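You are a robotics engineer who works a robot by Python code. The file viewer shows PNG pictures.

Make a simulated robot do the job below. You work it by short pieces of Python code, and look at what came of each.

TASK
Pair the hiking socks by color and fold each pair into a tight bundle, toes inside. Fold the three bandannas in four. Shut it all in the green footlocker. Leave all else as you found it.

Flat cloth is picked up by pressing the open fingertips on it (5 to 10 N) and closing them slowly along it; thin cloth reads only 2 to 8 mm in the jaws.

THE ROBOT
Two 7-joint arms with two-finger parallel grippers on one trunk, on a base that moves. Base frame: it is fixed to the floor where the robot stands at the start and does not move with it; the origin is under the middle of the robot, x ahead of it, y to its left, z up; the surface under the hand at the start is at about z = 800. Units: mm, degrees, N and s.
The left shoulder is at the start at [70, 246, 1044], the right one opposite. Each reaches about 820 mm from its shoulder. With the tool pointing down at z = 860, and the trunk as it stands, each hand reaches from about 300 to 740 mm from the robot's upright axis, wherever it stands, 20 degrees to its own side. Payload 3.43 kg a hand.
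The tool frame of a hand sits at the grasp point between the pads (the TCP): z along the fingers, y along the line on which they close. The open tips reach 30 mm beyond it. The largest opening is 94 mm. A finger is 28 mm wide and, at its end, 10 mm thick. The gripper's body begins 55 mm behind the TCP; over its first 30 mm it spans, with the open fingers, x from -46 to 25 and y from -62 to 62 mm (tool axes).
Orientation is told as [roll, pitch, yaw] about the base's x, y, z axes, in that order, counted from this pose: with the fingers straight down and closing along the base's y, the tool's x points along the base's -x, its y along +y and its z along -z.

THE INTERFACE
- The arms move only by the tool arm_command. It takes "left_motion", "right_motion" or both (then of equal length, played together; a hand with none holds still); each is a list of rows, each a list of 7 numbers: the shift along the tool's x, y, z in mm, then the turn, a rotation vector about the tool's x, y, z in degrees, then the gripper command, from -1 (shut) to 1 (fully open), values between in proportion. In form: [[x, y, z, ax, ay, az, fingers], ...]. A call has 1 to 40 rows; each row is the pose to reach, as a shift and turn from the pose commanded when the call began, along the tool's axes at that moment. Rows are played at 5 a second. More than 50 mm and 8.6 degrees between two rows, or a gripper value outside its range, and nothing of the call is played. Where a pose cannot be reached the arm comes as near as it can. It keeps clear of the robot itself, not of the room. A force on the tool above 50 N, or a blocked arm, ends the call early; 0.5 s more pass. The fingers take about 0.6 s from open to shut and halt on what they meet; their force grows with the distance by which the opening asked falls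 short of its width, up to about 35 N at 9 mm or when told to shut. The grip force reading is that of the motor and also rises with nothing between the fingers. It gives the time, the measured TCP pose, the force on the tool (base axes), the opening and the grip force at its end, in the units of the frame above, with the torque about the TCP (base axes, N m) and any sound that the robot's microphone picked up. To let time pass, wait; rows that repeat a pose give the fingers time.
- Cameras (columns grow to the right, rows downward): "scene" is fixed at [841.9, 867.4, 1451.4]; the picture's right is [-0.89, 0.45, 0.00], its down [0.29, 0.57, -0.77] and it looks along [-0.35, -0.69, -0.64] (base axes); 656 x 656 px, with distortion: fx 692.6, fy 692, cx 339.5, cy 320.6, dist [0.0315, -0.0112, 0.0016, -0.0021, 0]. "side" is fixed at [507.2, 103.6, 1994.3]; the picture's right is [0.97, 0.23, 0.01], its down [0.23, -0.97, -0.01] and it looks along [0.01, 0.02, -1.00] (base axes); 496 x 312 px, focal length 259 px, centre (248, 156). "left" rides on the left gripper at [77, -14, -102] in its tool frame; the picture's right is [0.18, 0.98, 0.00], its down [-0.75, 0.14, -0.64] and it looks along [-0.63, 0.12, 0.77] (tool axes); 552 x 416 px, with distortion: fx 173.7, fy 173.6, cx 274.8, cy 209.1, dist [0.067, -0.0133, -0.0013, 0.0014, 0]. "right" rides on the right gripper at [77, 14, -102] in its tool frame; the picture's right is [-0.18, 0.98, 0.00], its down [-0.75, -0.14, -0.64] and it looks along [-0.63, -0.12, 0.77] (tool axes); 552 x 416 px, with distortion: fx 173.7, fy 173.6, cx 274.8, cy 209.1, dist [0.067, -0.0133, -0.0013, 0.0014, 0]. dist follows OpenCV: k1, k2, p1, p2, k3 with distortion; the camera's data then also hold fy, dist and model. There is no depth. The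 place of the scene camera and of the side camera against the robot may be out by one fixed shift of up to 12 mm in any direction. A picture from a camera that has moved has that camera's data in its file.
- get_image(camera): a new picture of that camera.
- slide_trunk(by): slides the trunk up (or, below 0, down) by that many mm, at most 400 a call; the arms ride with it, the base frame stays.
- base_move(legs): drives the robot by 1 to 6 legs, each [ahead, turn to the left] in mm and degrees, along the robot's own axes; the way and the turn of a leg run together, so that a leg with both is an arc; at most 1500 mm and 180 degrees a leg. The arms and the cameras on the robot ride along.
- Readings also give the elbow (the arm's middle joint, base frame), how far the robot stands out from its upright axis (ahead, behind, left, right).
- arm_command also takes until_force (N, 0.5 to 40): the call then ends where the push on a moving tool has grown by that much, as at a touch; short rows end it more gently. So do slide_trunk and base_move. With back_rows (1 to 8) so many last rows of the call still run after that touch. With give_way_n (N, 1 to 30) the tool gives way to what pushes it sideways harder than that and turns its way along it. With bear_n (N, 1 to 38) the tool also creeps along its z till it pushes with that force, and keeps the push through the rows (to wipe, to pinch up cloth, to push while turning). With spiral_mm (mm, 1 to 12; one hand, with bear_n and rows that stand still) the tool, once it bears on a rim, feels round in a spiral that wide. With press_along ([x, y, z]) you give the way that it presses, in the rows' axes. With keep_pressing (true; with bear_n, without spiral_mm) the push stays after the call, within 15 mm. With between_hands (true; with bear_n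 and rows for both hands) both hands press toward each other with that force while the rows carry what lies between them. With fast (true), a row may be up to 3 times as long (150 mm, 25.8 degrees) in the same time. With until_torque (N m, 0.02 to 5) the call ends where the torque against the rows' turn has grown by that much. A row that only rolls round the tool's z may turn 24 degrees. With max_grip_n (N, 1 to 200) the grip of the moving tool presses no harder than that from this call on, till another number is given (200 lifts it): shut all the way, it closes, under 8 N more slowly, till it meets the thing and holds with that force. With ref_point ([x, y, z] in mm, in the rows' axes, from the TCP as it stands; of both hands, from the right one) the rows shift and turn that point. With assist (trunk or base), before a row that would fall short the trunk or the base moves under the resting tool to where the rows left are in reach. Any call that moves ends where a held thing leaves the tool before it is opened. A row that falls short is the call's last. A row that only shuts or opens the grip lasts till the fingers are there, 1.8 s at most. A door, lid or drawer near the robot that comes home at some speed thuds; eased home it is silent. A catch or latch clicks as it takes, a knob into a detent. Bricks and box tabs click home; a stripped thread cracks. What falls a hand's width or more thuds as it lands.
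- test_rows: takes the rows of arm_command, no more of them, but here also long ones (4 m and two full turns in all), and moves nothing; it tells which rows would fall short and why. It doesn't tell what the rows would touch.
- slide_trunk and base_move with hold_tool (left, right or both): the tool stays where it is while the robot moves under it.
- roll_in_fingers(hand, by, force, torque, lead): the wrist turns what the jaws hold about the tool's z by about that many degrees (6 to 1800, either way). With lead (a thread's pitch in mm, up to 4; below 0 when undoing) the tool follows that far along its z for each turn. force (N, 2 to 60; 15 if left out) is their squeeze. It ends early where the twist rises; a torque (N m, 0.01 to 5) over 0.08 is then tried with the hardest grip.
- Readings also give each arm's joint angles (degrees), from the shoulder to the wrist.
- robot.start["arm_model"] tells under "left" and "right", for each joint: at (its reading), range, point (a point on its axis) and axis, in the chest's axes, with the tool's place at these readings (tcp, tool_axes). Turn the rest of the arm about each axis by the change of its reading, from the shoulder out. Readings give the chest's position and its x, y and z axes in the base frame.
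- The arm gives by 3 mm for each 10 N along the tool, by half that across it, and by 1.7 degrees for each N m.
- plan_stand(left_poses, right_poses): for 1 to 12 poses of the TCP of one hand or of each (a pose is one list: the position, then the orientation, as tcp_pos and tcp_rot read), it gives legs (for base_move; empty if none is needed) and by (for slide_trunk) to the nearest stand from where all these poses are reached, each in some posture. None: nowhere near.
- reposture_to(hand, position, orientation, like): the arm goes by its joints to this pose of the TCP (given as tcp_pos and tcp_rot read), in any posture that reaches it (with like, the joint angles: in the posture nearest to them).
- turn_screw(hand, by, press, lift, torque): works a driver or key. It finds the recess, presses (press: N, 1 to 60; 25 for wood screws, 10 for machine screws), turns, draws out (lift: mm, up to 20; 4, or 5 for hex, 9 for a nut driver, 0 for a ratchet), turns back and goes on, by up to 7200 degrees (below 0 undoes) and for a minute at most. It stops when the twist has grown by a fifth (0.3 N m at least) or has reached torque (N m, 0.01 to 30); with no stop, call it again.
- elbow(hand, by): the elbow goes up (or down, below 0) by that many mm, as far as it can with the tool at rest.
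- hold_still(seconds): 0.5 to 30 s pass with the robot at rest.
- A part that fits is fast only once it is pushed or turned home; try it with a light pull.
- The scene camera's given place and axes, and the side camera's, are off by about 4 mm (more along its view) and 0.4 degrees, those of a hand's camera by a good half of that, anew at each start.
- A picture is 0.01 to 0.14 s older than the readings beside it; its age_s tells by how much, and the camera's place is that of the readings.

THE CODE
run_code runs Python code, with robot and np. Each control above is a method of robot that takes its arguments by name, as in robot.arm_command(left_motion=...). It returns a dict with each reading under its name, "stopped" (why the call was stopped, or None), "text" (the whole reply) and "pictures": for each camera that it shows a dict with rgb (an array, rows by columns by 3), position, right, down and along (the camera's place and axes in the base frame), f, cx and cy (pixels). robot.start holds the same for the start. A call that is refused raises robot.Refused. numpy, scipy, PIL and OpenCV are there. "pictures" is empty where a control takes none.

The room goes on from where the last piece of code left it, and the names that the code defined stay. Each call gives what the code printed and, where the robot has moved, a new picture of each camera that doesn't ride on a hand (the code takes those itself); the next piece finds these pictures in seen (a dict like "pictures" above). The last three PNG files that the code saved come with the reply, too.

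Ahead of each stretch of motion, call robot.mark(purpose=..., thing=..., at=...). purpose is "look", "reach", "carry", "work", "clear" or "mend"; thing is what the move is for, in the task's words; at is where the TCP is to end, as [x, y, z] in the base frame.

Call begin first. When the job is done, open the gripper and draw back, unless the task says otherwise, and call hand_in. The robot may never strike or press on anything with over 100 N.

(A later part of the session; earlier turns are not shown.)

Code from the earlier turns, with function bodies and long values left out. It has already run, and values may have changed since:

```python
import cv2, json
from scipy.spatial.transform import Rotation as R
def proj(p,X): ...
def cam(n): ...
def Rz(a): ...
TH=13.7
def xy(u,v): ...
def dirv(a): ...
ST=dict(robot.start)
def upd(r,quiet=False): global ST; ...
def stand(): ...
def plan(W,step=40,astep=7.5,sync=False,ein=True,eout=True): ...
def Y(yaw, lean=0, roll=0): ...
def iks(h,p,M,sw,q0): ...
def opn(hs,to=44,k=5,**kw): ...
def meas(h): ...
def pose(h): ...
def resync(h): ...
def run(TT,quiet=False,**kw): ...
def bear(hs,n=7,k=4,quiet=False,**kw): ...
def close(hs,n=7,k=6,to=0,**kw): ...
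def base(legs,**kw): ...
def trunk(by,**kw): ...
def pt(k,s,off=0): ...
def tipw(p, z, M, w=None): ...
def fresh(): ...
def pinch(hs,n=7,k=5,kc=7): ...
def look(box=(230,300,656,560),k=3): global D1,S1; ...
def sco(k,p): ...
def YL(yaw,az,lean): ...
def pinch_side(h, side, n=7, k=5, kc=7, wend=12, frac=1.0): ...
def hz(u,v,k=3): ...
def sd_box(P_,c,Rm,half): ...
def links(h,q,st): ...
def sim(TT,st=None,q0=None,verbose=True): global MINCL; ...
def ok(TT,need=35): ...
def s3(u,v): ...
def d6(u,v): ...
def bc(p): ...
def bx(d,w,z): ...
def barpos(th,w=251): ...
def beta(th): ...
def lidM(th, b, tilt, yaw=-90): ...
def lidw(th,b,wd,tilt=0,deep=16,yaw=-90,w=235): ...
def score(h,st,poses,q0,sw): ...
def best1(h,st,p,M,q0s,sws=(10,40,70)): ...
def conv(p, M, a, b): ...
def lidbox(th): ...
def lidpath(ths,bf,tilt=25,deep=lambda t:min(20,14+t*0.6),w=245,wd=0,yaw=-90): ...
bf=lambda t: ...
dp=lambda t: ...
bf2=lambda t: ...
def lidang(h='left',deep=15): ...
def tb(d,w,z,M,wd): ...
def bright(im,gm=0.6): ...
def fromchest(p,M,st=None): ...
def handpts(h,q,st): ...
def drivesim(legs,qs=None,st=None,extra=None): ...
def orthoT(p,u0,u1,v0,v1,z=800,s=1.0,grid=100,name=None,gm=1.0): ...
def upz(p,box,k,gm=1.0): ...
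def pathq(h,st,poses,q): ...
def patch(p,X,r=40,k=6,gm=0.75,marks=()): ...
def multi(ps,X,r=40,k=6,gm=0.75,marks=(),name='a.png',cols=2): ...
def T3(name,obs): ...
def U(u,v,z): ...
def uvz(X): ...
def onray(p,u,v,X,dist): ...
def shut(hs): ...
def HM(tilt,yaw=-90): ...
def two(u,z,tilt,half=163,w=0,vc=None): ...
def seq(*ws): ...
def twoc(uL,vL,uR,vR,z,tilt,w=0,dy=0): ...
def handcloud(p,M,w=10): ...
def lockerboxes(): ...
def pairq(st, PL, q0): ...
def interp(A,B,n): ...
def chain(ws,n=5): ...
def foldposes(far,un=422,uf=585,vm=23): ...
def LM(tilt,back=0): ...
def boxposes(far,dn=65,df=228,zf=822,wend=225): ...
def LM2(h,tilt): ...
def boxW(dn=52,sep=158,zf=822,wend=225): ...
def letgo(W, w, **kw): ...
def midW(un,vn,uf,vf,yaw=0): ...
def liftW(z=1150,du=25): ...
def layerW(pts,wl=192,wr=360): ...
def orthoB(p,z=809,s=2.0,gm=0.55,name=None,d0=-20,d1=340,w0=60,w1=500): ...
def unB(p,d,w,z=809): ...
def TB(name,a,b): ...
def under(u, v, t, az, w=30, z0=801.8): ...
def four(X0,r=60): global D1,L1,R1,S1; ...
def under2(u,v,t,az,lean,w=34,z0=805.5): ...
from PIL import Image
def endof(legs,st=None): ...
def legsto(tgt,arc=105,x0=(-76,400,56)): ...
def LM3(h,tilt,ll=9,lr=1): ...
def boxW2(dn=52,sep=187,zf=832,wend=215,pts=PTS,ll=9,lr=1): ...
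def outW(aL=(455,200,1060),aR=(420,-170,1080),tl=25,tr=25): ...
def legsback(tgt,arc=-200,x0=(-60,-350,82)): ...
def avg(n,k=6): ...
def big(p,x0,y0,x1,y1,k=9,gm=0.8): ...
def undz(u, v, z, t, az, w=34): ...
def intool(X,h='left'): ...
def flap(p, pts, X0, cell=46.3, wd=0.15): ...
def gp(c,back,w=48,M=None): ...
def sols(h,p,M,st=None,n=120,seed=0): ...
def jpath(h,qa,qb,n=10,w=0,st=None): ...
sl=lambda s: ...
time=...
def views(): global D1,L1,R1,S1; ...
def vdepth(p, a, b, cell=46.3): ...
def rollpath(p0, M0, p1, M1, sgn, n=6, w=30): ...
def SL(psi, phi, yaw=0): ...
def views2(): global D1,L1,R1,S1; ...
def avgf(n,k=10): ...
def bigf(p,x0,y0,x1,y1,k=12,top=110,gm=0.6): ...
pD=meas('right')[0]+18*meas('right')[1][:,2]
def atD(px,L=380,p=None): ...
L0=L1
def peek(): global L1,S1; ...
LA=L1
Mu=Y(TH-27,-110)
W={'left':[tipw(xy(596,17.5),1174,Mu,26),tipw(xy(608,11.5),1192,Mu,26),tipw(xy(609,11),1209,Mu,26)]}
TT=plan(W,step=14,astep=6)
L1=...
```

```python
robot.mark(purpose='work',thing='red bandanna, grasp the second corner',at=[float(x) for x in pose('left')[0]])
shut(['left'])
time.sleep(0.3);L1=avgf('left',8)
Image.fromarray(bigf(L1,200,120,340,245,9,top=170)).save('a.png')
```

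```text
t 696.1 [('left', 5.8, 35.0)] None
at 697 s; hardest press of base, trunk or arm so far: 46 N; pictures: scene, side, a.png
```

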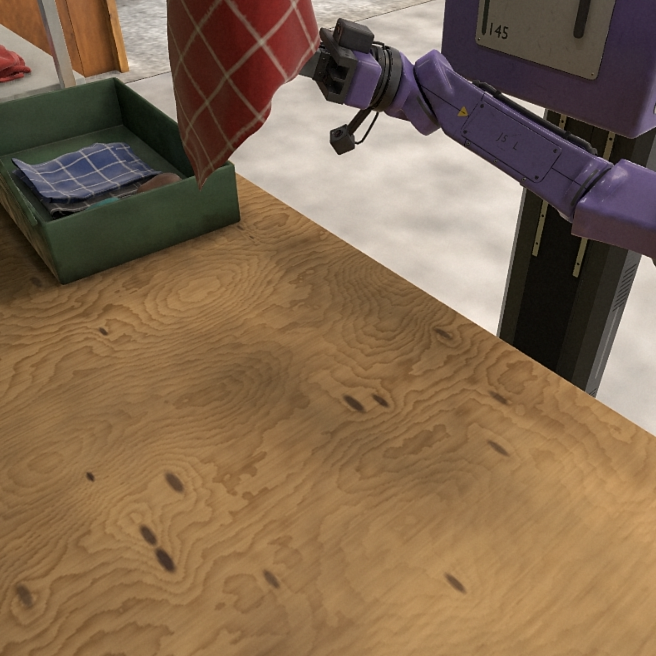

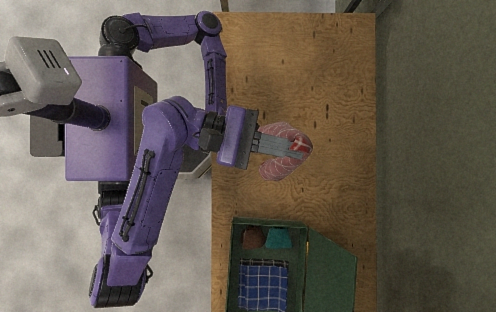

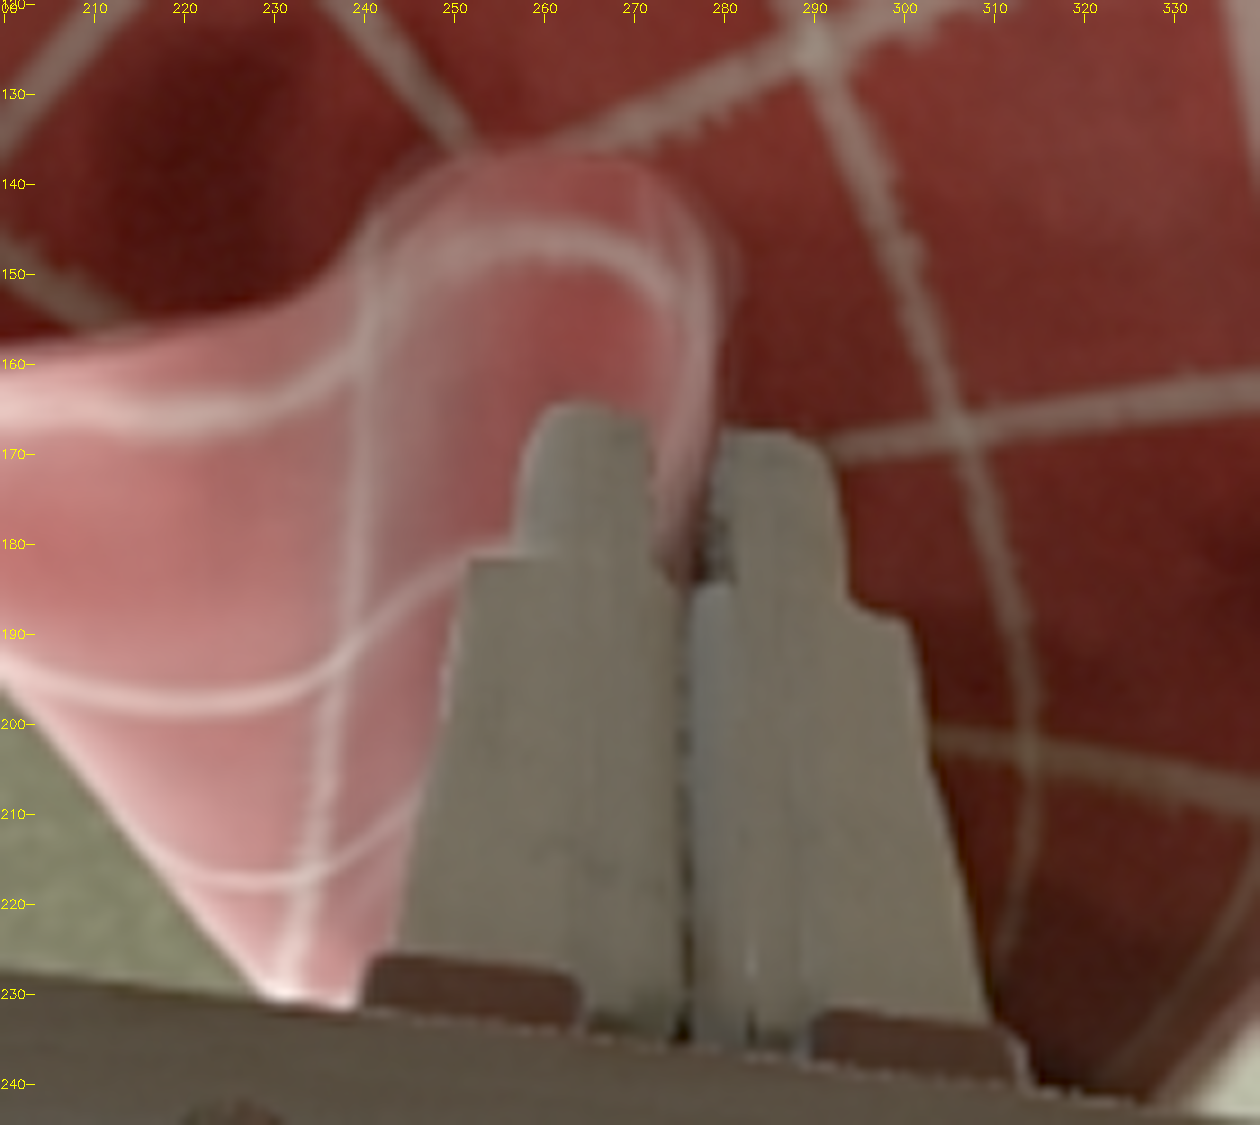

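```python
def SR(psi,phi,az=90):
    # right hand from the side: fingers toward az, pitched down by phi; camera on top (psi=0) or ahead (psi=90)
    return Y(TH+az-180,90-phi)@R.from_rotvec([0,0,np.radians(psi)]).as_matrix()
print((Rz(-TH)@SR(90,30)).round(2))
W={'left':[tipw(xy(555,42),1216,Y(TH-33,-106),0),tipw(xy(520,100),1226,Y(TH-50,-92),0)],
   'right':[tipw(xy(610,-20),1545,SR(8,3,-2),0),tipw(xy(595,-50),1515,SR(25,6,18),0)]}
TT=plan(W,step=22,astep=6,sync=True)
q0={h:np.array(ST[h+'_joint angles']) for h in W}
print(pairq(stand(),{h:list(zip(T[0],T[1])) for h,T in TT.items()},q0)[:4],len(TT['left'][0]))
cL=TT['left'][0]-5*TT['left'][1][:,:,2];cR=TT['right'][0]+18*TT['right'][1][:,:,2]
print(np.linalg.norm(cL-cR,axis=1).round(0),np.linalg.norm(meas('left')[0]-5*meas('left')[1][:,2]-pD))
if ok(TT):
    robot.mark(purpose='work',thing='red bandanna, spread it between both hands',at=[float(x) for x in W['left'][-1][0]])
    run(TT);time.sleep(0.8)
    L1=avgf('left',4);S1=cam('scene')
    Image.fromarray(bigf(L1,130,60,400,250,5,top=220,gm=0.8)).save('a.png')
    Image.fromarray(big(S1,150,0,480,260,4,0.7)).save('z.png')
```

```text
[[ 1.   0.  -0. ]
 [ 0.  -0.5  0.9]
 [ 0.  -0.9 -0.5]]
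(25.0, 3, 257, (363, 'left', 'lwall')) 9
[360. 358. 357. 355. 354. 353. 352. 353. 353.] 360.454228683003
left n 9 maxerr 25.0 qend [  41.   55.  137.  141.   23.   30. -147.] qmin [  41.   27.  102.  122.  -62.   30. -147.] qmax [  60.   57.  137.  141.   23.   69. -109.] clear postL 84 elbow end [ 142.  611. 1100.]
right n 9 maxerr 0.5 qend [138.  56.  95. 113.  52.  72.  59.] qmin [138.  27.  77.  97.  34.  72.  49.] qmax [155.  56.  95. 113.  52.  97.  59.] clear locker 388 elbow end [ 356. -306. 1365.]
TEST left hand would fall short: row 7, 8, 9 (row 7: joint 4 at its end (1 is at the shoulder); short by 16.0 mm and 5.0 degrees; the last pose is in reach with the trunk moved by -100.0 mm; with assist the robot looks for a place from which the rows are in reach)
NOT RUN 83.75469465908978
at 700 s; hardest press of base, trunk or arm so far: 46 N; pictures: scene, side
```

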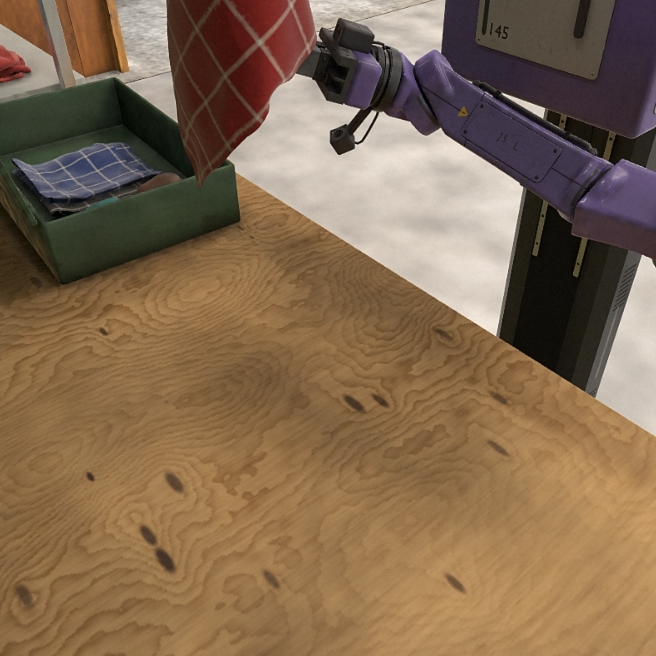

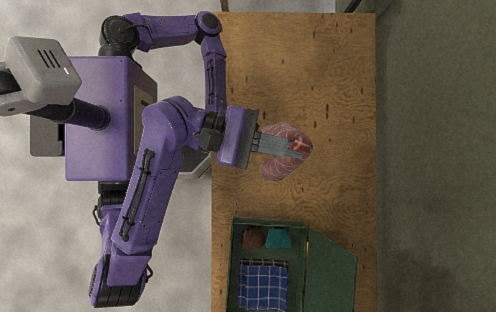

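```python
def SLs(az,phi,tilt=0): return R.from_rotvec(np.radians(tilt)*np.r_[dirv(TH+270),0]).as_matrix()@Y(TH+az,-(90-phi))
LW=[tipw(xy(598,50),1205,SLs(-38,-10),0),tipw(xy(600,110),1190,SLs(-56,8),0),tipw(xy(590,175),1180,SLs(-72,28),0),tipw(xy(560,235),1180,SLs(-84,48,4),0),tipw(xy(525,280),1185,SLs(-90,62,8),0)]
RW_=[tipw(xy(640,-35),1540,SR(8,3,0),0),tipw(xy(630,-60),1480,SR(28,10,20),0),tipw(xy(600,-75),1400,SR(50,20,42),0),tipw(xy(560,-75),1310,SR(72,30,60),0),tipw(xy(520,-65),1215,SR(85,38,72),0)]
W={'left':LW,'right':RW_}
TT=plan(W,step=30,astep=7,sync=True)
print(pairq(stand(),{h:list(zip(T[0],T[1])) for h,T in TT.items()},q0)[:4],len(TT['left'][0]))
def gd(TT):
    cL=TT['left'][0]-5*TT['left'][1][:,:,2];cR=TT['right'][0]+18*TT['right'][1][:,:,2];return np.linalg.norm(cL-cR,axis=1).round(0)
print(gd(TT));ok(TT)
q=dict(q0);prev={h:(*pose(h),0) for h in W}
for i in range(5):
    r=pairq(stand(),{h:chain([prev[h],W[h][i]],5) for h in W},q);q=r[4];prev={h:W[h][i] for h in W};print(i,r[:3],q['left'].round(0),q['right'].round(0))
```

```text
(0.4, 3, 271, (282, 'right', 'lid')) 19
[361. 362. 362. 360. 358. 355. 354. 353. 353. 353. 354. 355. 357. 359. 360. 362. 366. 369. 371.]
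left n 19 maxerr 0.4 qend [167.  54.  27. 115. -13. -74. -41.] qmin [  59.   29.   11.  110.  -57.  -74. -116.] qmax [167.  62. 104. 131.  42.  65. -41.] clear postL 67 elbow end [  74.  595. 1393.]
right n 19 maxerr 0.2 qend [109.  80.  93. 124. 110.  70.  37.] qmin [109.  29.  77.  97.  34.  60.  36.] qmax [154.  80. 100. 124. 110.  95.  58.] clear locker 337 elbow end [ 322. -374. 1250.]
TEST every row is in reach
0 (0.5, 14, 271) [  64.   43.  104.  130.  -37.   52. -105.] [147.  39.  83. 101.  36.  84.  53.]
1 (0.2, 13, 295) [ 100.   62.   79.  127.   24.   10. -115.] [133.  57.  94. 111.  56.  67.  58.]
2 (0.2, 14, 309) [156.  40.  19. 115.  39. -39. -88.] [122.  70. 100. 114.  90.  60.  46.]
3 (0.0, 3, 310) [167.  29.  10. 110.  30. -60. -77.] [115.  76.  98. 117. 108.  67.  38.]
4 (0.5, 3, 316) [167.  54.  27. 115. -13. -74. -41.] [109.  80.  93. 124. 110.  70.  37.]
at 703 s; hardest press of base, trunk or arm so far: 46 N; pictures: scene, side
```

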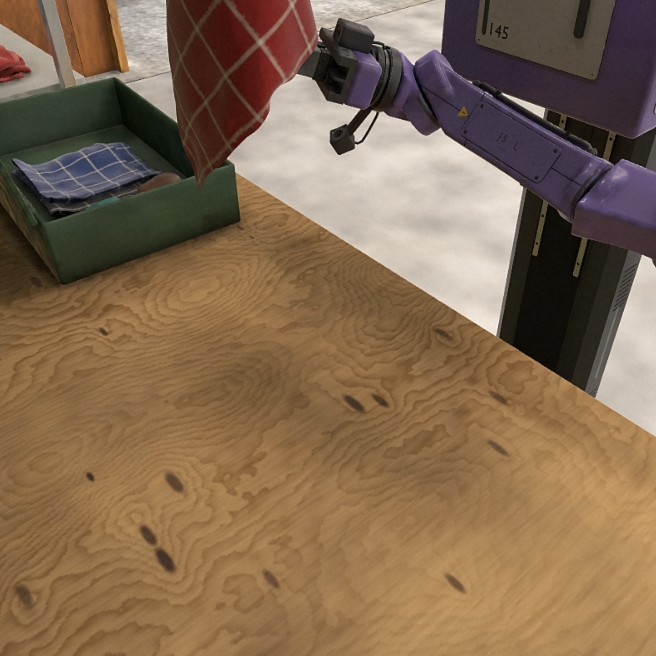

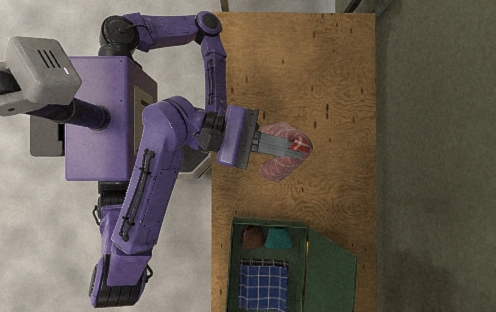

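```python
LW=[tipw(xy(598,50),1205,SLs(-38,-10),0),tipw(xy(600,110),1190,SLs(-56,8),0)]
RW_=[tipw(xy(640,-33),1528,SR(8,3,0),0),tipw(xy(630,-58),1468,SR(28,10,20),0)]
W={'left':LW,'right':RW_}
TT=plan(W,step=24,astep=6,sync=True);print(gd(TT))
if ok(TT):
    robot.mark(purpose='work',thing='red bandanna, spread it between both hands',at=[float(x) for x in W['left'][-1][0]])
    run(TT);time.sleep(0.8)
    L1=avgf('left',3);S1=cam('scene')
    Image.fromarray(bigf(L1,130,60,400,250,5,top=220,gm=0.8)).save('a.png')
    Image.fromarray(big(S1,130,0,480,290,4,0.7)).save('z.png')
```

```text
[358. 355. 352. 348. 345. 343. 343. 343. 343.]
left n 9 maxerr 0.2 qend [ 101.   62.   78.  127.   23.   10. -115.] qmin [  58.   29.   78.  122.  -58.   10. -115.] qmax [ 101.   62.  104.  131.   23.   66. -104.] clear postL 67 elbow end [ 159.  633. 1247.]
right n 9 maxerr 0.4 qend [133.  58.  93. 113.  55.  66.  60.] qmin [133.  28.  77.  97.  33.  66.  50.] qmax [154.  58.  93. 113.  55.  95.  61.] clear locker 384 elbow end [ 364. -311. 1346.]
TEST every row is in reach
t 706.2 stopped: None base [55.2, 101.1, 14.0] chest [56.1, 102.7, 1222.8]
  left [534.4, 268.7, 1194.5] [-0.4, -82.1, -42.1] F [2.0, 0.7, 0.1] w 4.3 gf 35.0 q [101.3, 62.4, 77.7, 127.2, 21.8, 9.4, -112.8] el [159.0, 633.0, 1248.0]
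  right [598.9, 75.1, 1474.3] [-70.2, 60.5, 141.0] F [-1.2, 0.8, 1.0] w 1.8 gf 35.7 q [133.7, 58.3, 92.5, 113.2, 54.6, 65.6, 60.7] el [362.0, -313.0, 1346.0]
  > left joints allow a turn about the tool's z of: [170.0, -360.0]
  > right joints allow a turn about the tool's z of: [130.0, -240.0]
  > hardest press of base, trunk or arm so far: 46 N
  > stops so far: 1
at 707 s; hardest press of base, trunk or arm so far: 46 N; pictures: scene, side, a.png, z.png
```

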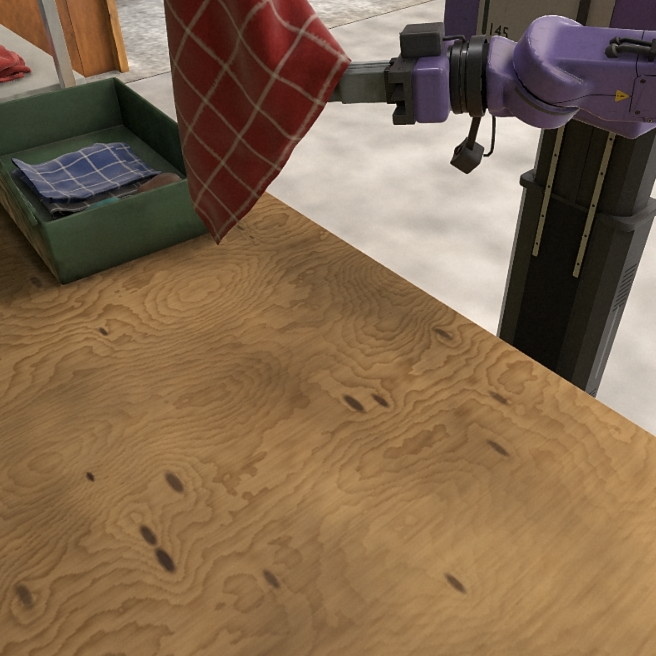

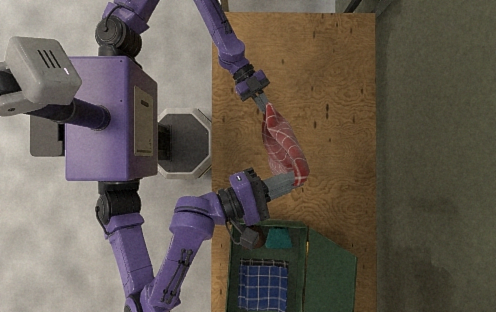

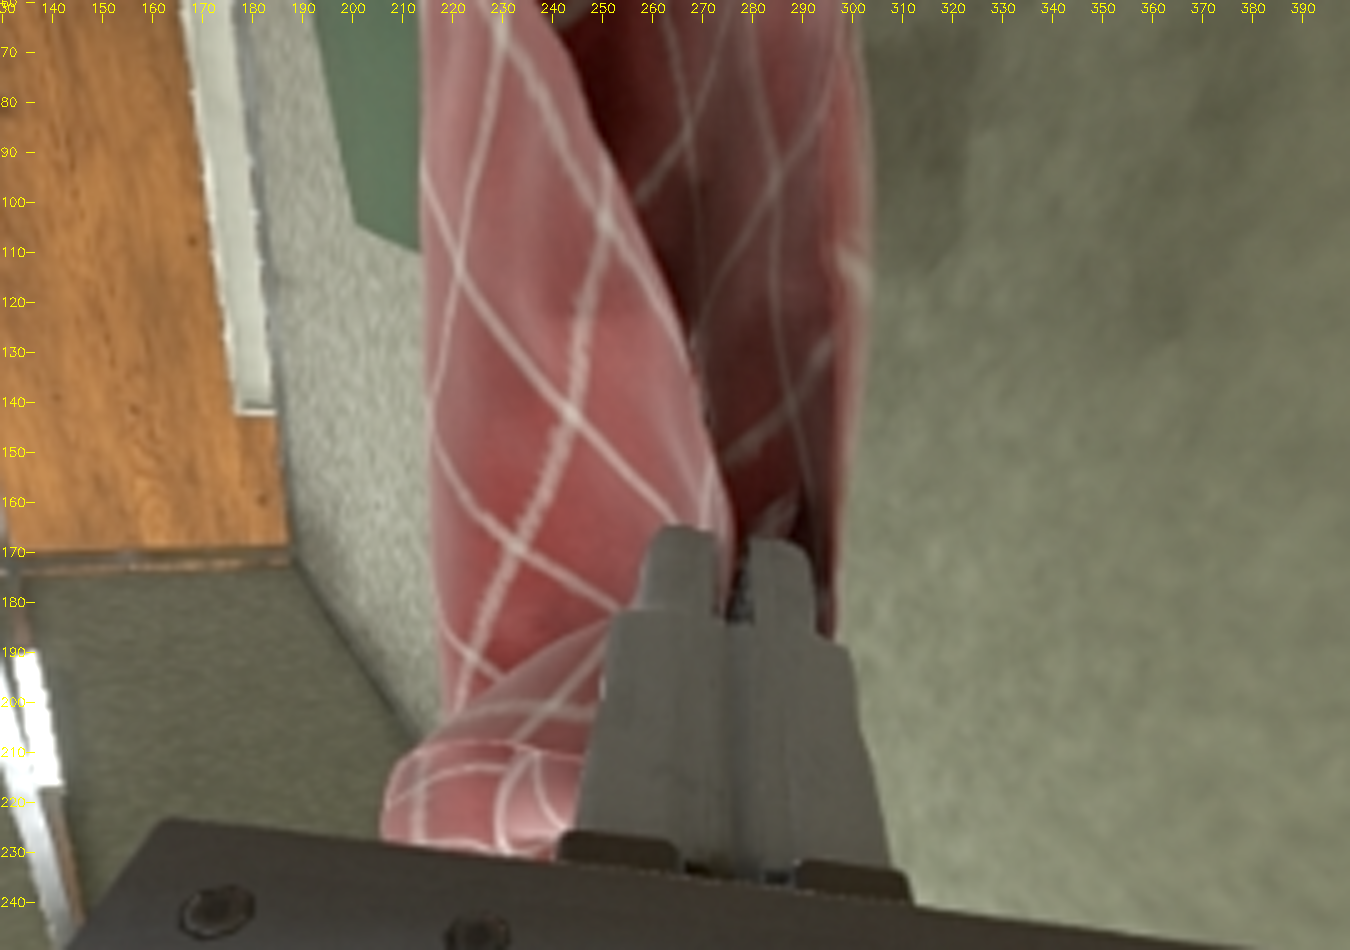

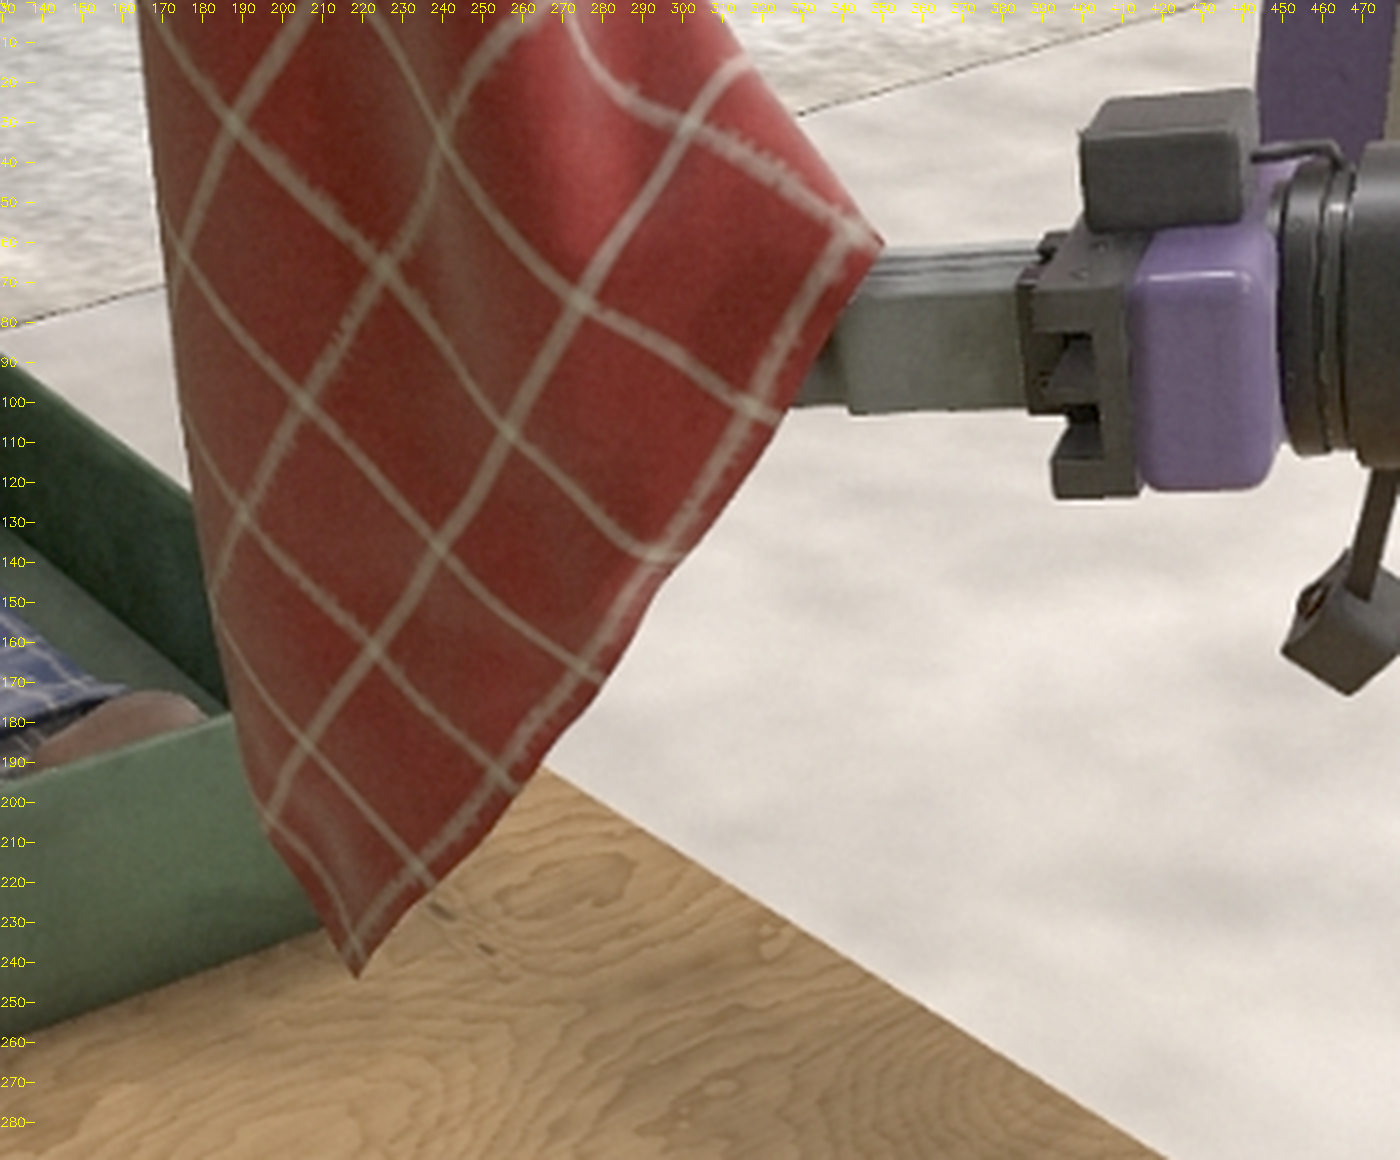

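```python
D1=avgf('side',8);R1=avgf('right',4);S1=avgf('scene',3)
Image.fromarray(np.hstack([bigf(D1,250,85,295,135,18,top=200,gm=0.8),bigf(S1,305,25,395,125,9,top=200,gm=0.8)])).save('a.png')
Image.fromarray(cv2.resize(bright(R1['rgb'][60:280,60:400],0.7),None,fx=4,fy=4,interpolation=cv2.INTER_CUBIC)).save('b.png')
p,M=meas('left');print([(k,np.round(proj(D1,p+M@np.array(k)),1),np.round(proj(S1,p+M@np.array(k)),1)) for k in((-14,0,30),(-14,0,0),(-14,0,-30))])
```

```text
[((-14, 0, 30), array([271.9, 115.7]), array([313.6,  67.7])), ((-14, 0, 0), array([266.6, 107.4]), array([343.4,  66.2])), ((-14, 0, -30), array([261.2,  99. ]), array([374. ,  64.7]))]
at 712 s; hardest press of base, trunk or arm so far: 46 N; pictures: a.png, b.png
```

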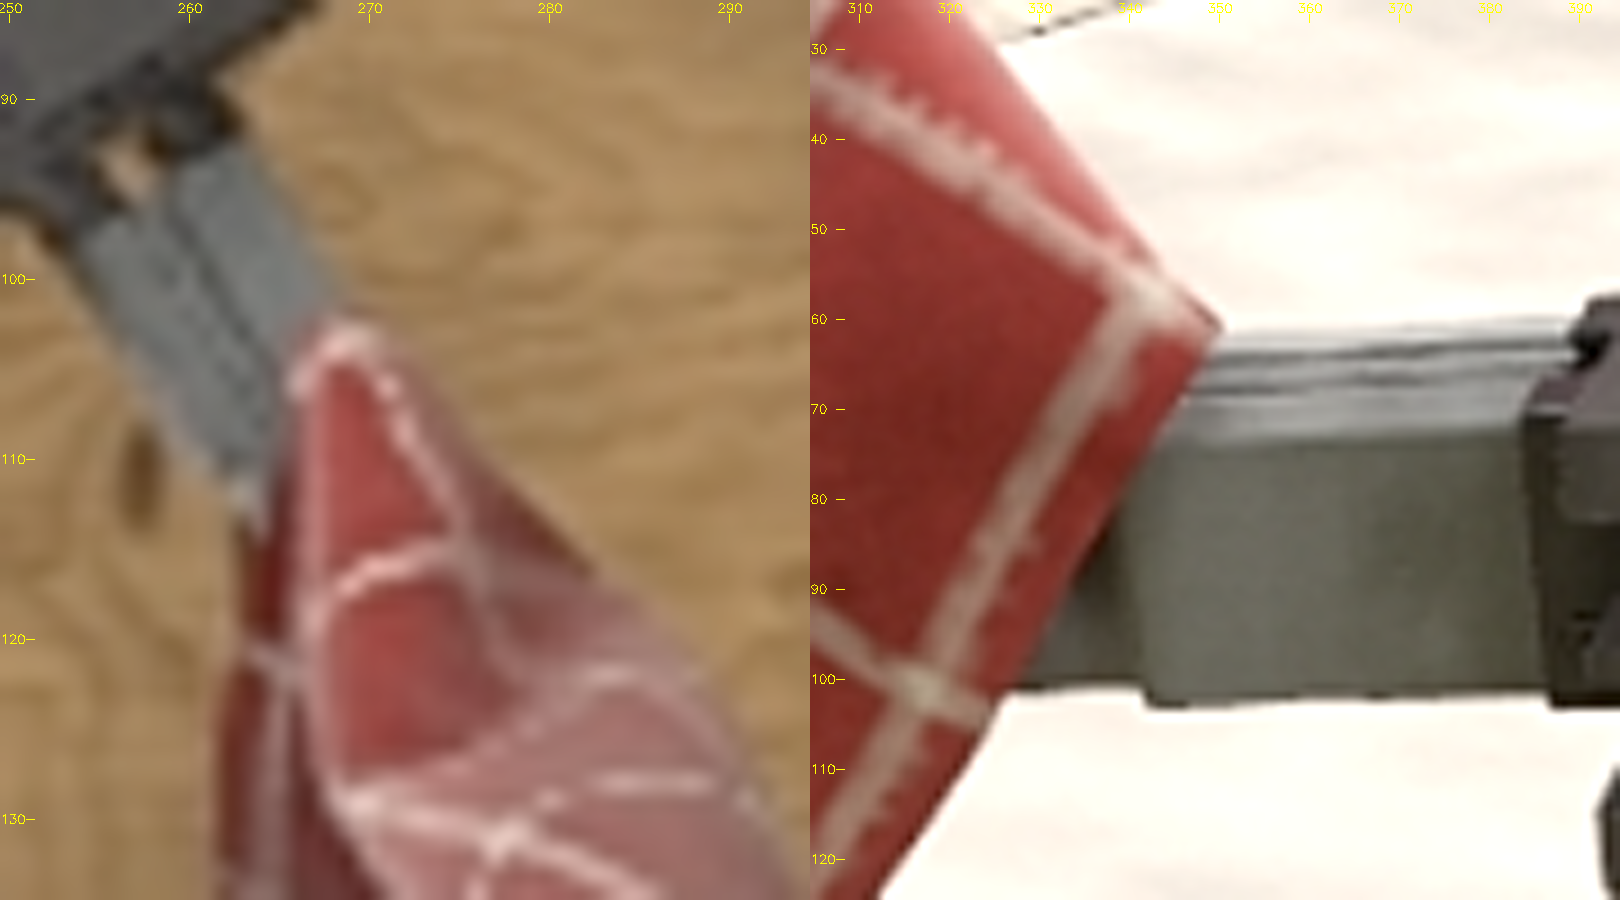

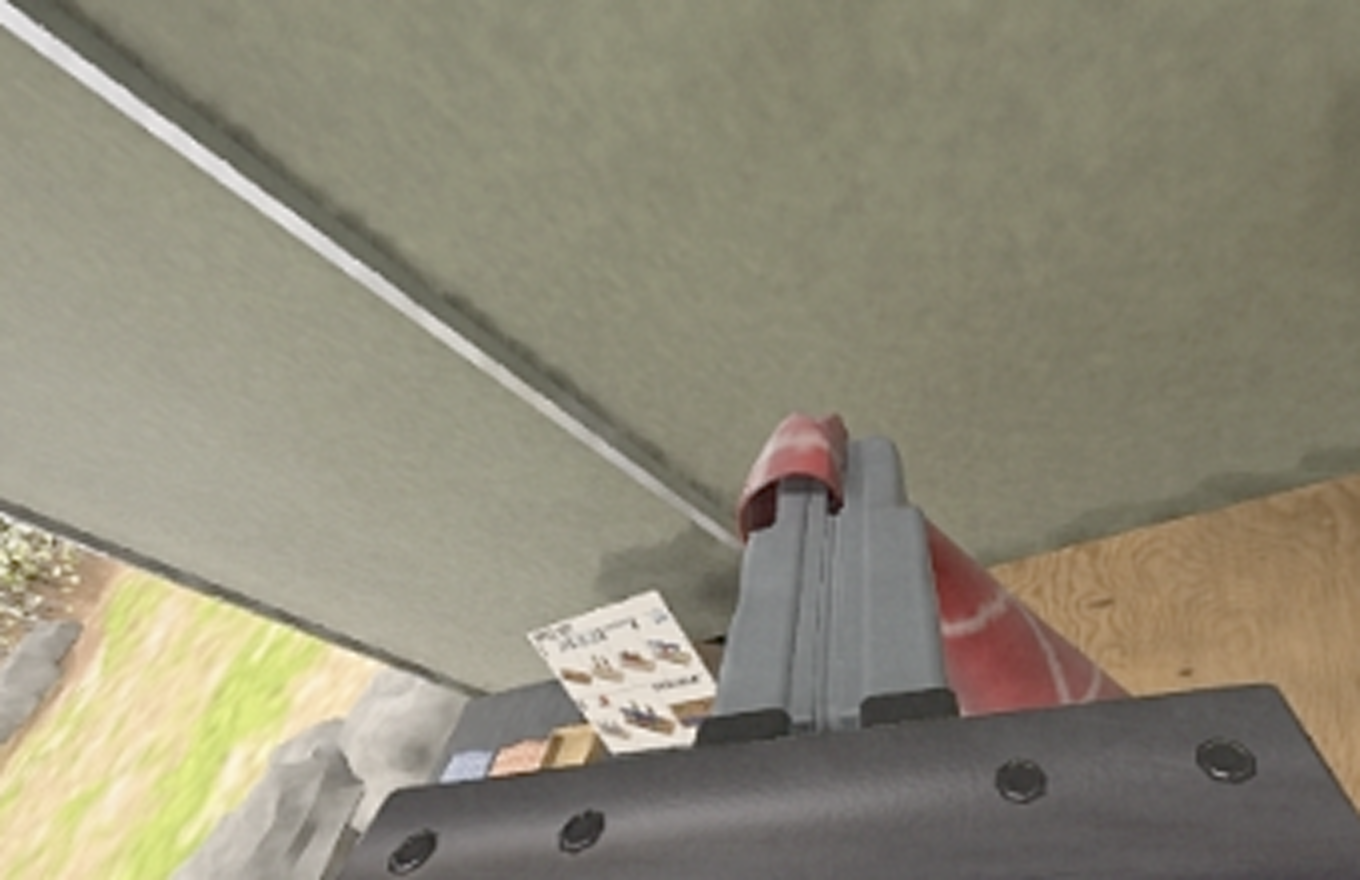

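```python
def dist2():
    pl,Ml=meas('left');pr,Mr=meas('right');a=pl+Ml@np.array([-14,0,15.]);b=pr+18*Mr[:,2];return np.linalg.norm(a-b),(a-b)/np.linalg.norm(a-b)
d,e=dist2();print(d,e,ST['left_wrist_force'],ST['right_wrist_force'])
p,M=pose('left')
robot.mark(purpose='mend',thing='red bandanna, free the second layer',at=[float(x) for x in p+24*e])
run(plan({'left':[(p+24*e,M,0)]},step=7),quiet=True,max_grip_n=3)
print(dist2()[0],ST['left_grip_width'],ST['left_gripper_force'],ST['left_wrist_force'],ST['right_wrist_force'],ST['right_gripper_force'],ST['stopped'])
L1=cam('left');S1=cam('scene')
Image.fromarray(np.hstack([big(L1,170,70,350,250,5,0.8),big(S1,230,0,410,180,5,0.7)])).save('a.png')
```

```text
323.1646344335723 [-0.2  0.5 -0.8] [2.0, 0.7, 0.1] [-1.2, 0.8, 1.0]
347.00525142146995 6.1 4.6 [2.1, 0.9, 0.7] [-1.0, 0.7, 0.5] 35.1 None
at 713 s; hardest press of base, trunk or arm so far: 46 N; pictures: scene, side, a.png
```

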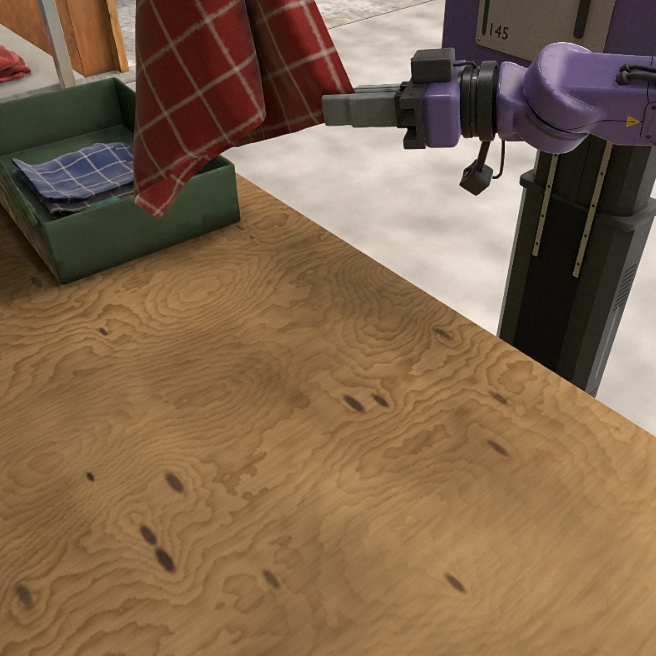

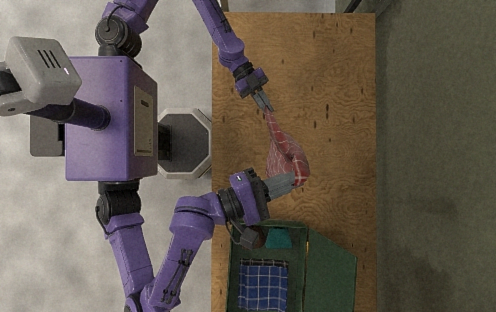

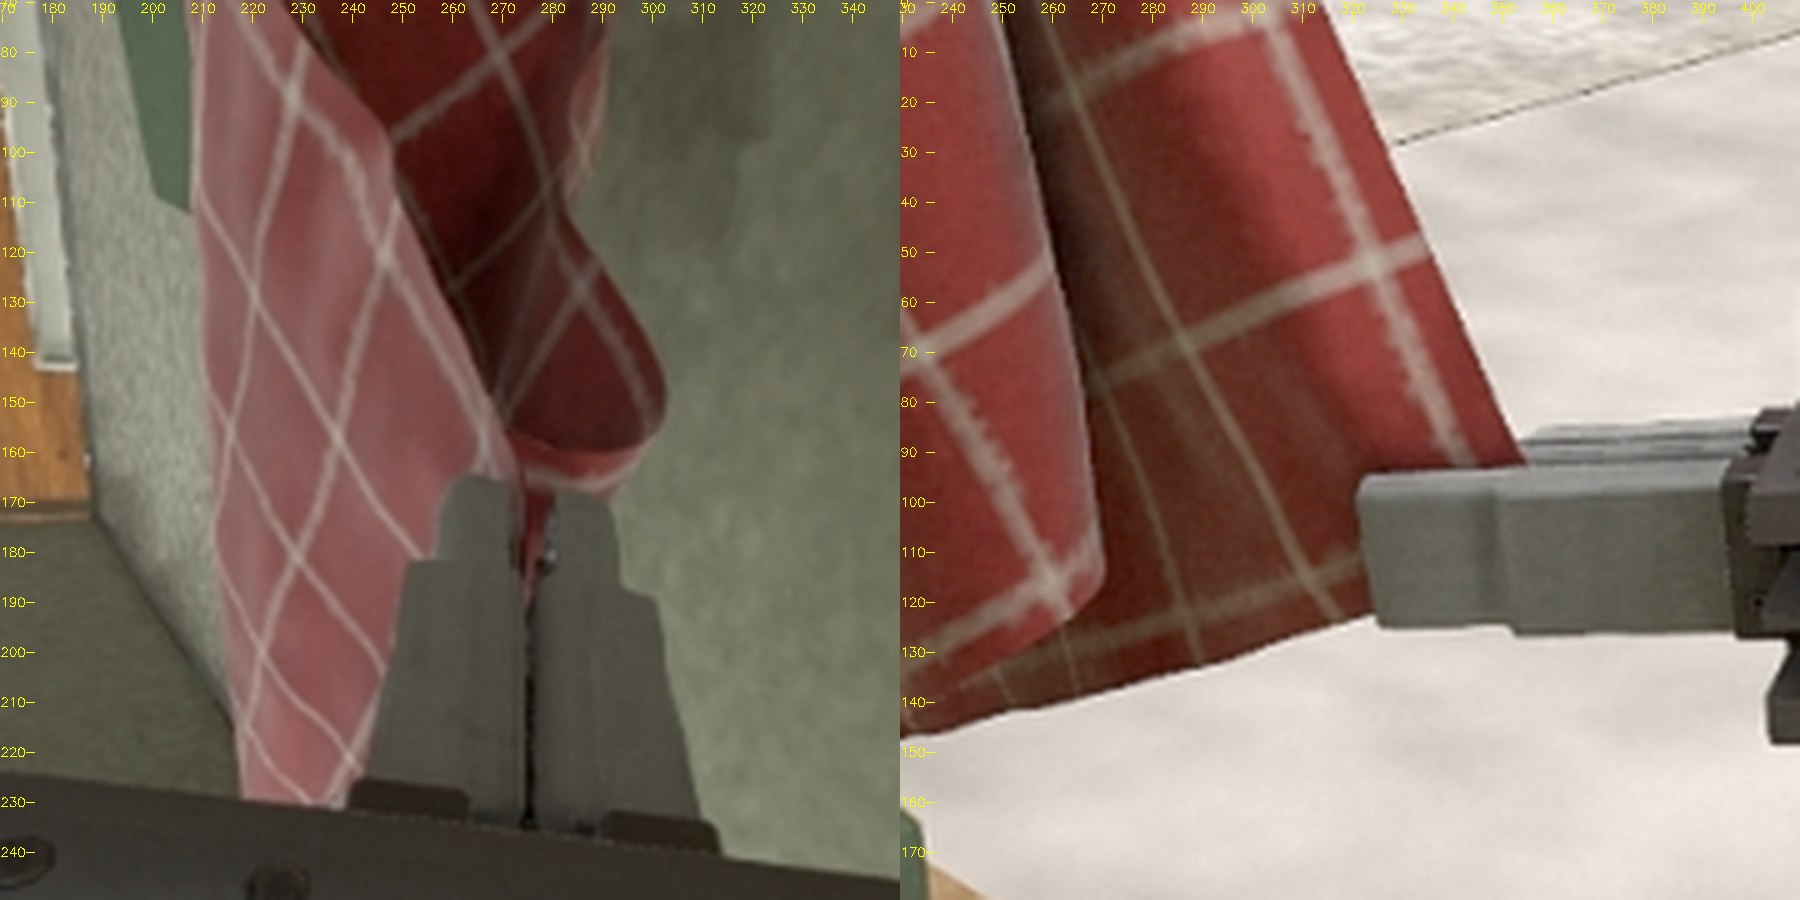

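```python
r=upd(robot.arm_command(left_motion=[[0,0,0,0,0,0,-1]],max_grip_n=200),True)
print(ST['left_grip_width'],ST['left_gripper_force'],ST['stopped'])
L1=cam('left');S1=cam('scene')
Image.fromarray(np.hstack([big(L1,170,70,350,250,5,0.8),big(S1,230,0,410,180,5,0.7)])).save('a.png')
```

```text
5.0 34.7 None
at 717 s; hardest press of base, trunk or arm so far: 46 N; pictures: scene, side, a.png
```

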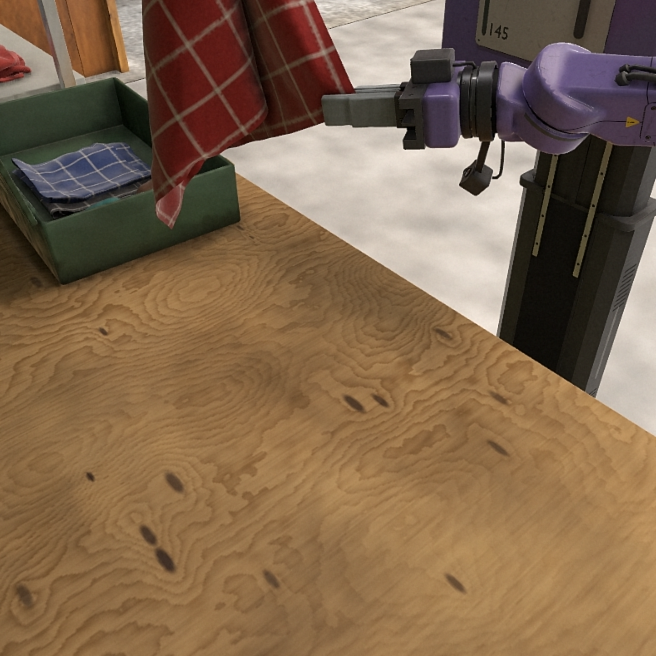

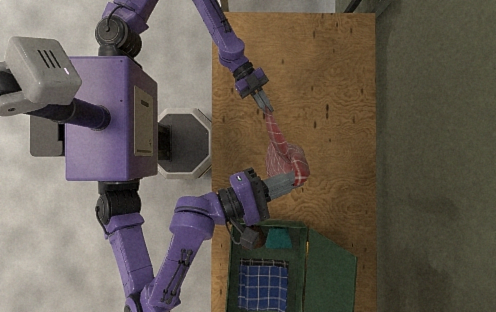

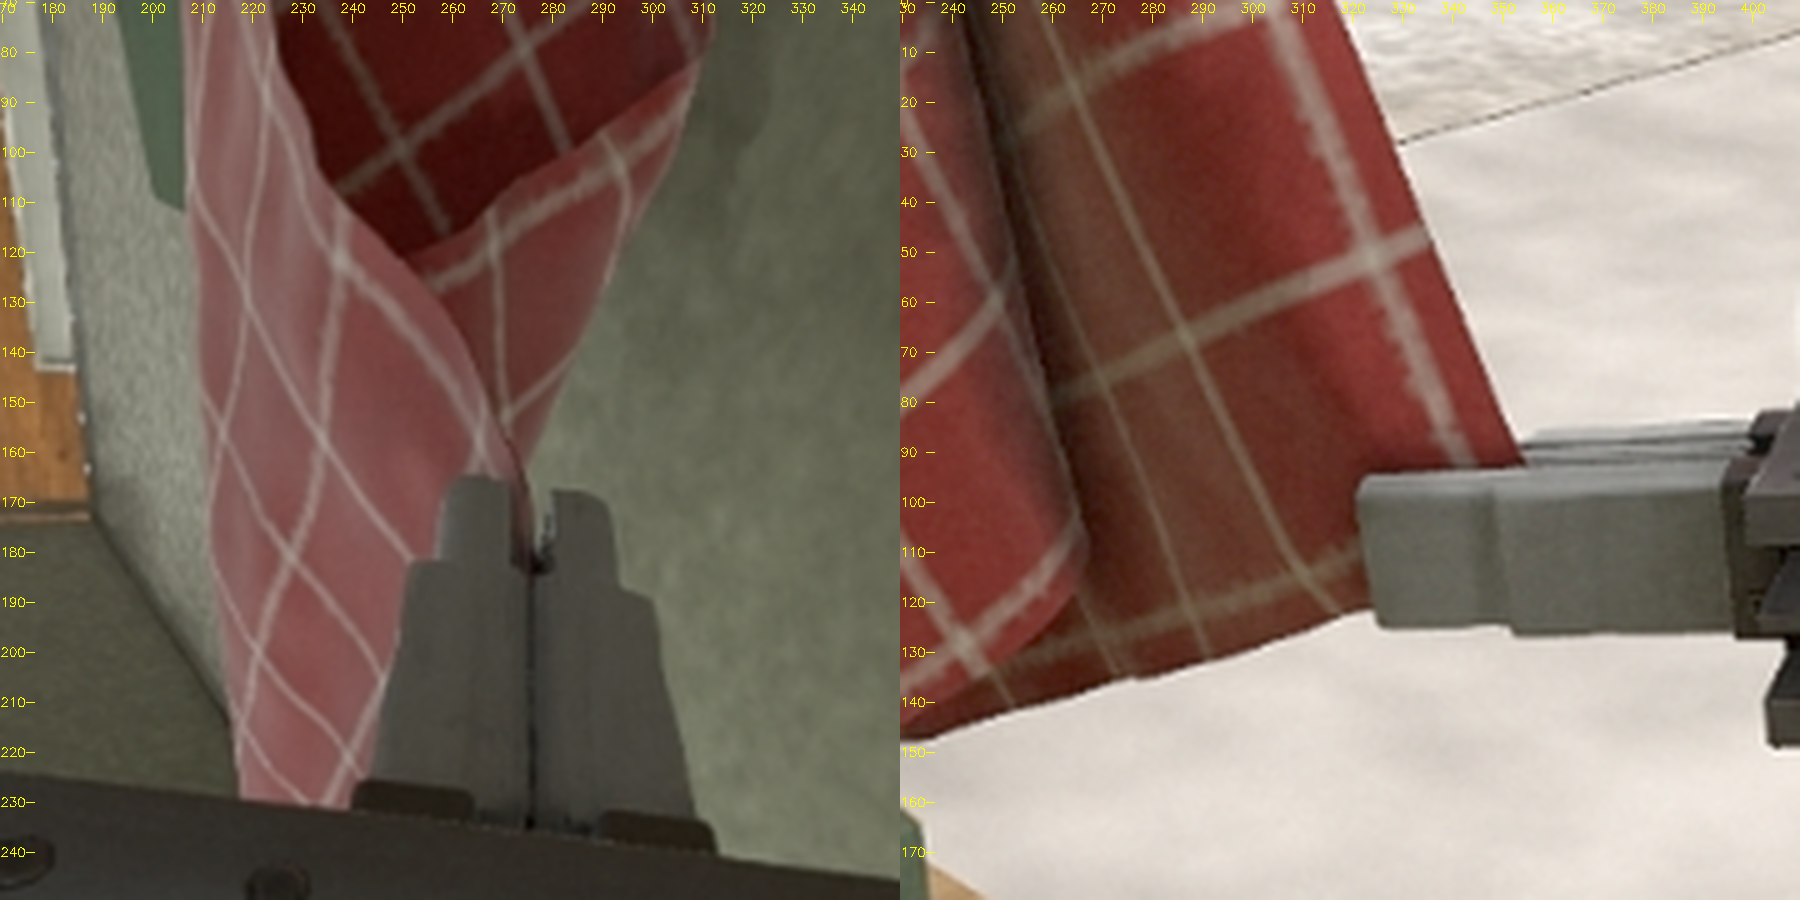

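```python
def eL(u,v,z,az=-90,phi=64,tilt=8,w=0):
    M=SLs(az,phi,tilt);return (U(u,v,z)-M@np.array([-5,0,-5.]),M,w)   # (u,v,z): the corner itself
def eR(u,v,z,psi=85,phi=38,az=72,w=0):
    M=SR(psi,phi,az);return (U(u,v,z)-18*M[:,2],M,w)                   # (u,v,z): middle of the pads
print(uvz(meas('left')[0]+meas('left')[1]@np.array([-5,0,-5.])),uvz(meas('right')[0]+18*meas('right')[1][:,2]))
LW=[eL(570,205,1185,-72,28,0),eL(535,255,1205,-84,48,4),eL(485,292,1228,-90,64,8)]
RW_=[eR(590,-70,1405,50,20,42),eR(545,-76,1315,72,30,60),eR(485,-66,1228,85,38,72)]
W={'left':LW,'right':RW_}
TT=plan(W,step=28,astep=7,sync=True);print(gd(TT))
q0={h:np.array(ST[h+'_joint angles']) for h in W}
print(pairq(stand(),{h:list(zip(T[0],T[1])) for h,T in TT.items()},q0)[:4])
ok(TT)
```

```text
[ 579.  151. 1180.] [ 617.  -62. 1471.]
[366. 365. 362. 359. 357. 355. 354. 354. 354. 356. 359. 361. 363.]
(0.4, 3, 311, (307, 'right', 'lid'))
left n 13 maxerr 0.3 qend [167.  64.  36. 121. -19. -83. -27.] qmin [ 109.   38.   13.  115.  -19.  -83. -113.] qmax [167.  65.  67. 127.  33.   3. -27.] clear postL 76 elbow end [  57.  618. 1355.]
right n 13 maxerr 0.4 qend [112.  84.  94. 130. 110.  70.  41.] qmin [112.  59.  93. 113.  59.  59.  40.] qmax [132.  84.  99. 130. 111.  70.  60.] clear locker 344 elbow end [ 306. -382. 1247.]
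TEST every row is in reach
at 721 s; hardest press of base, trunk or arm so far: 46 N; pictures: scene, side
```

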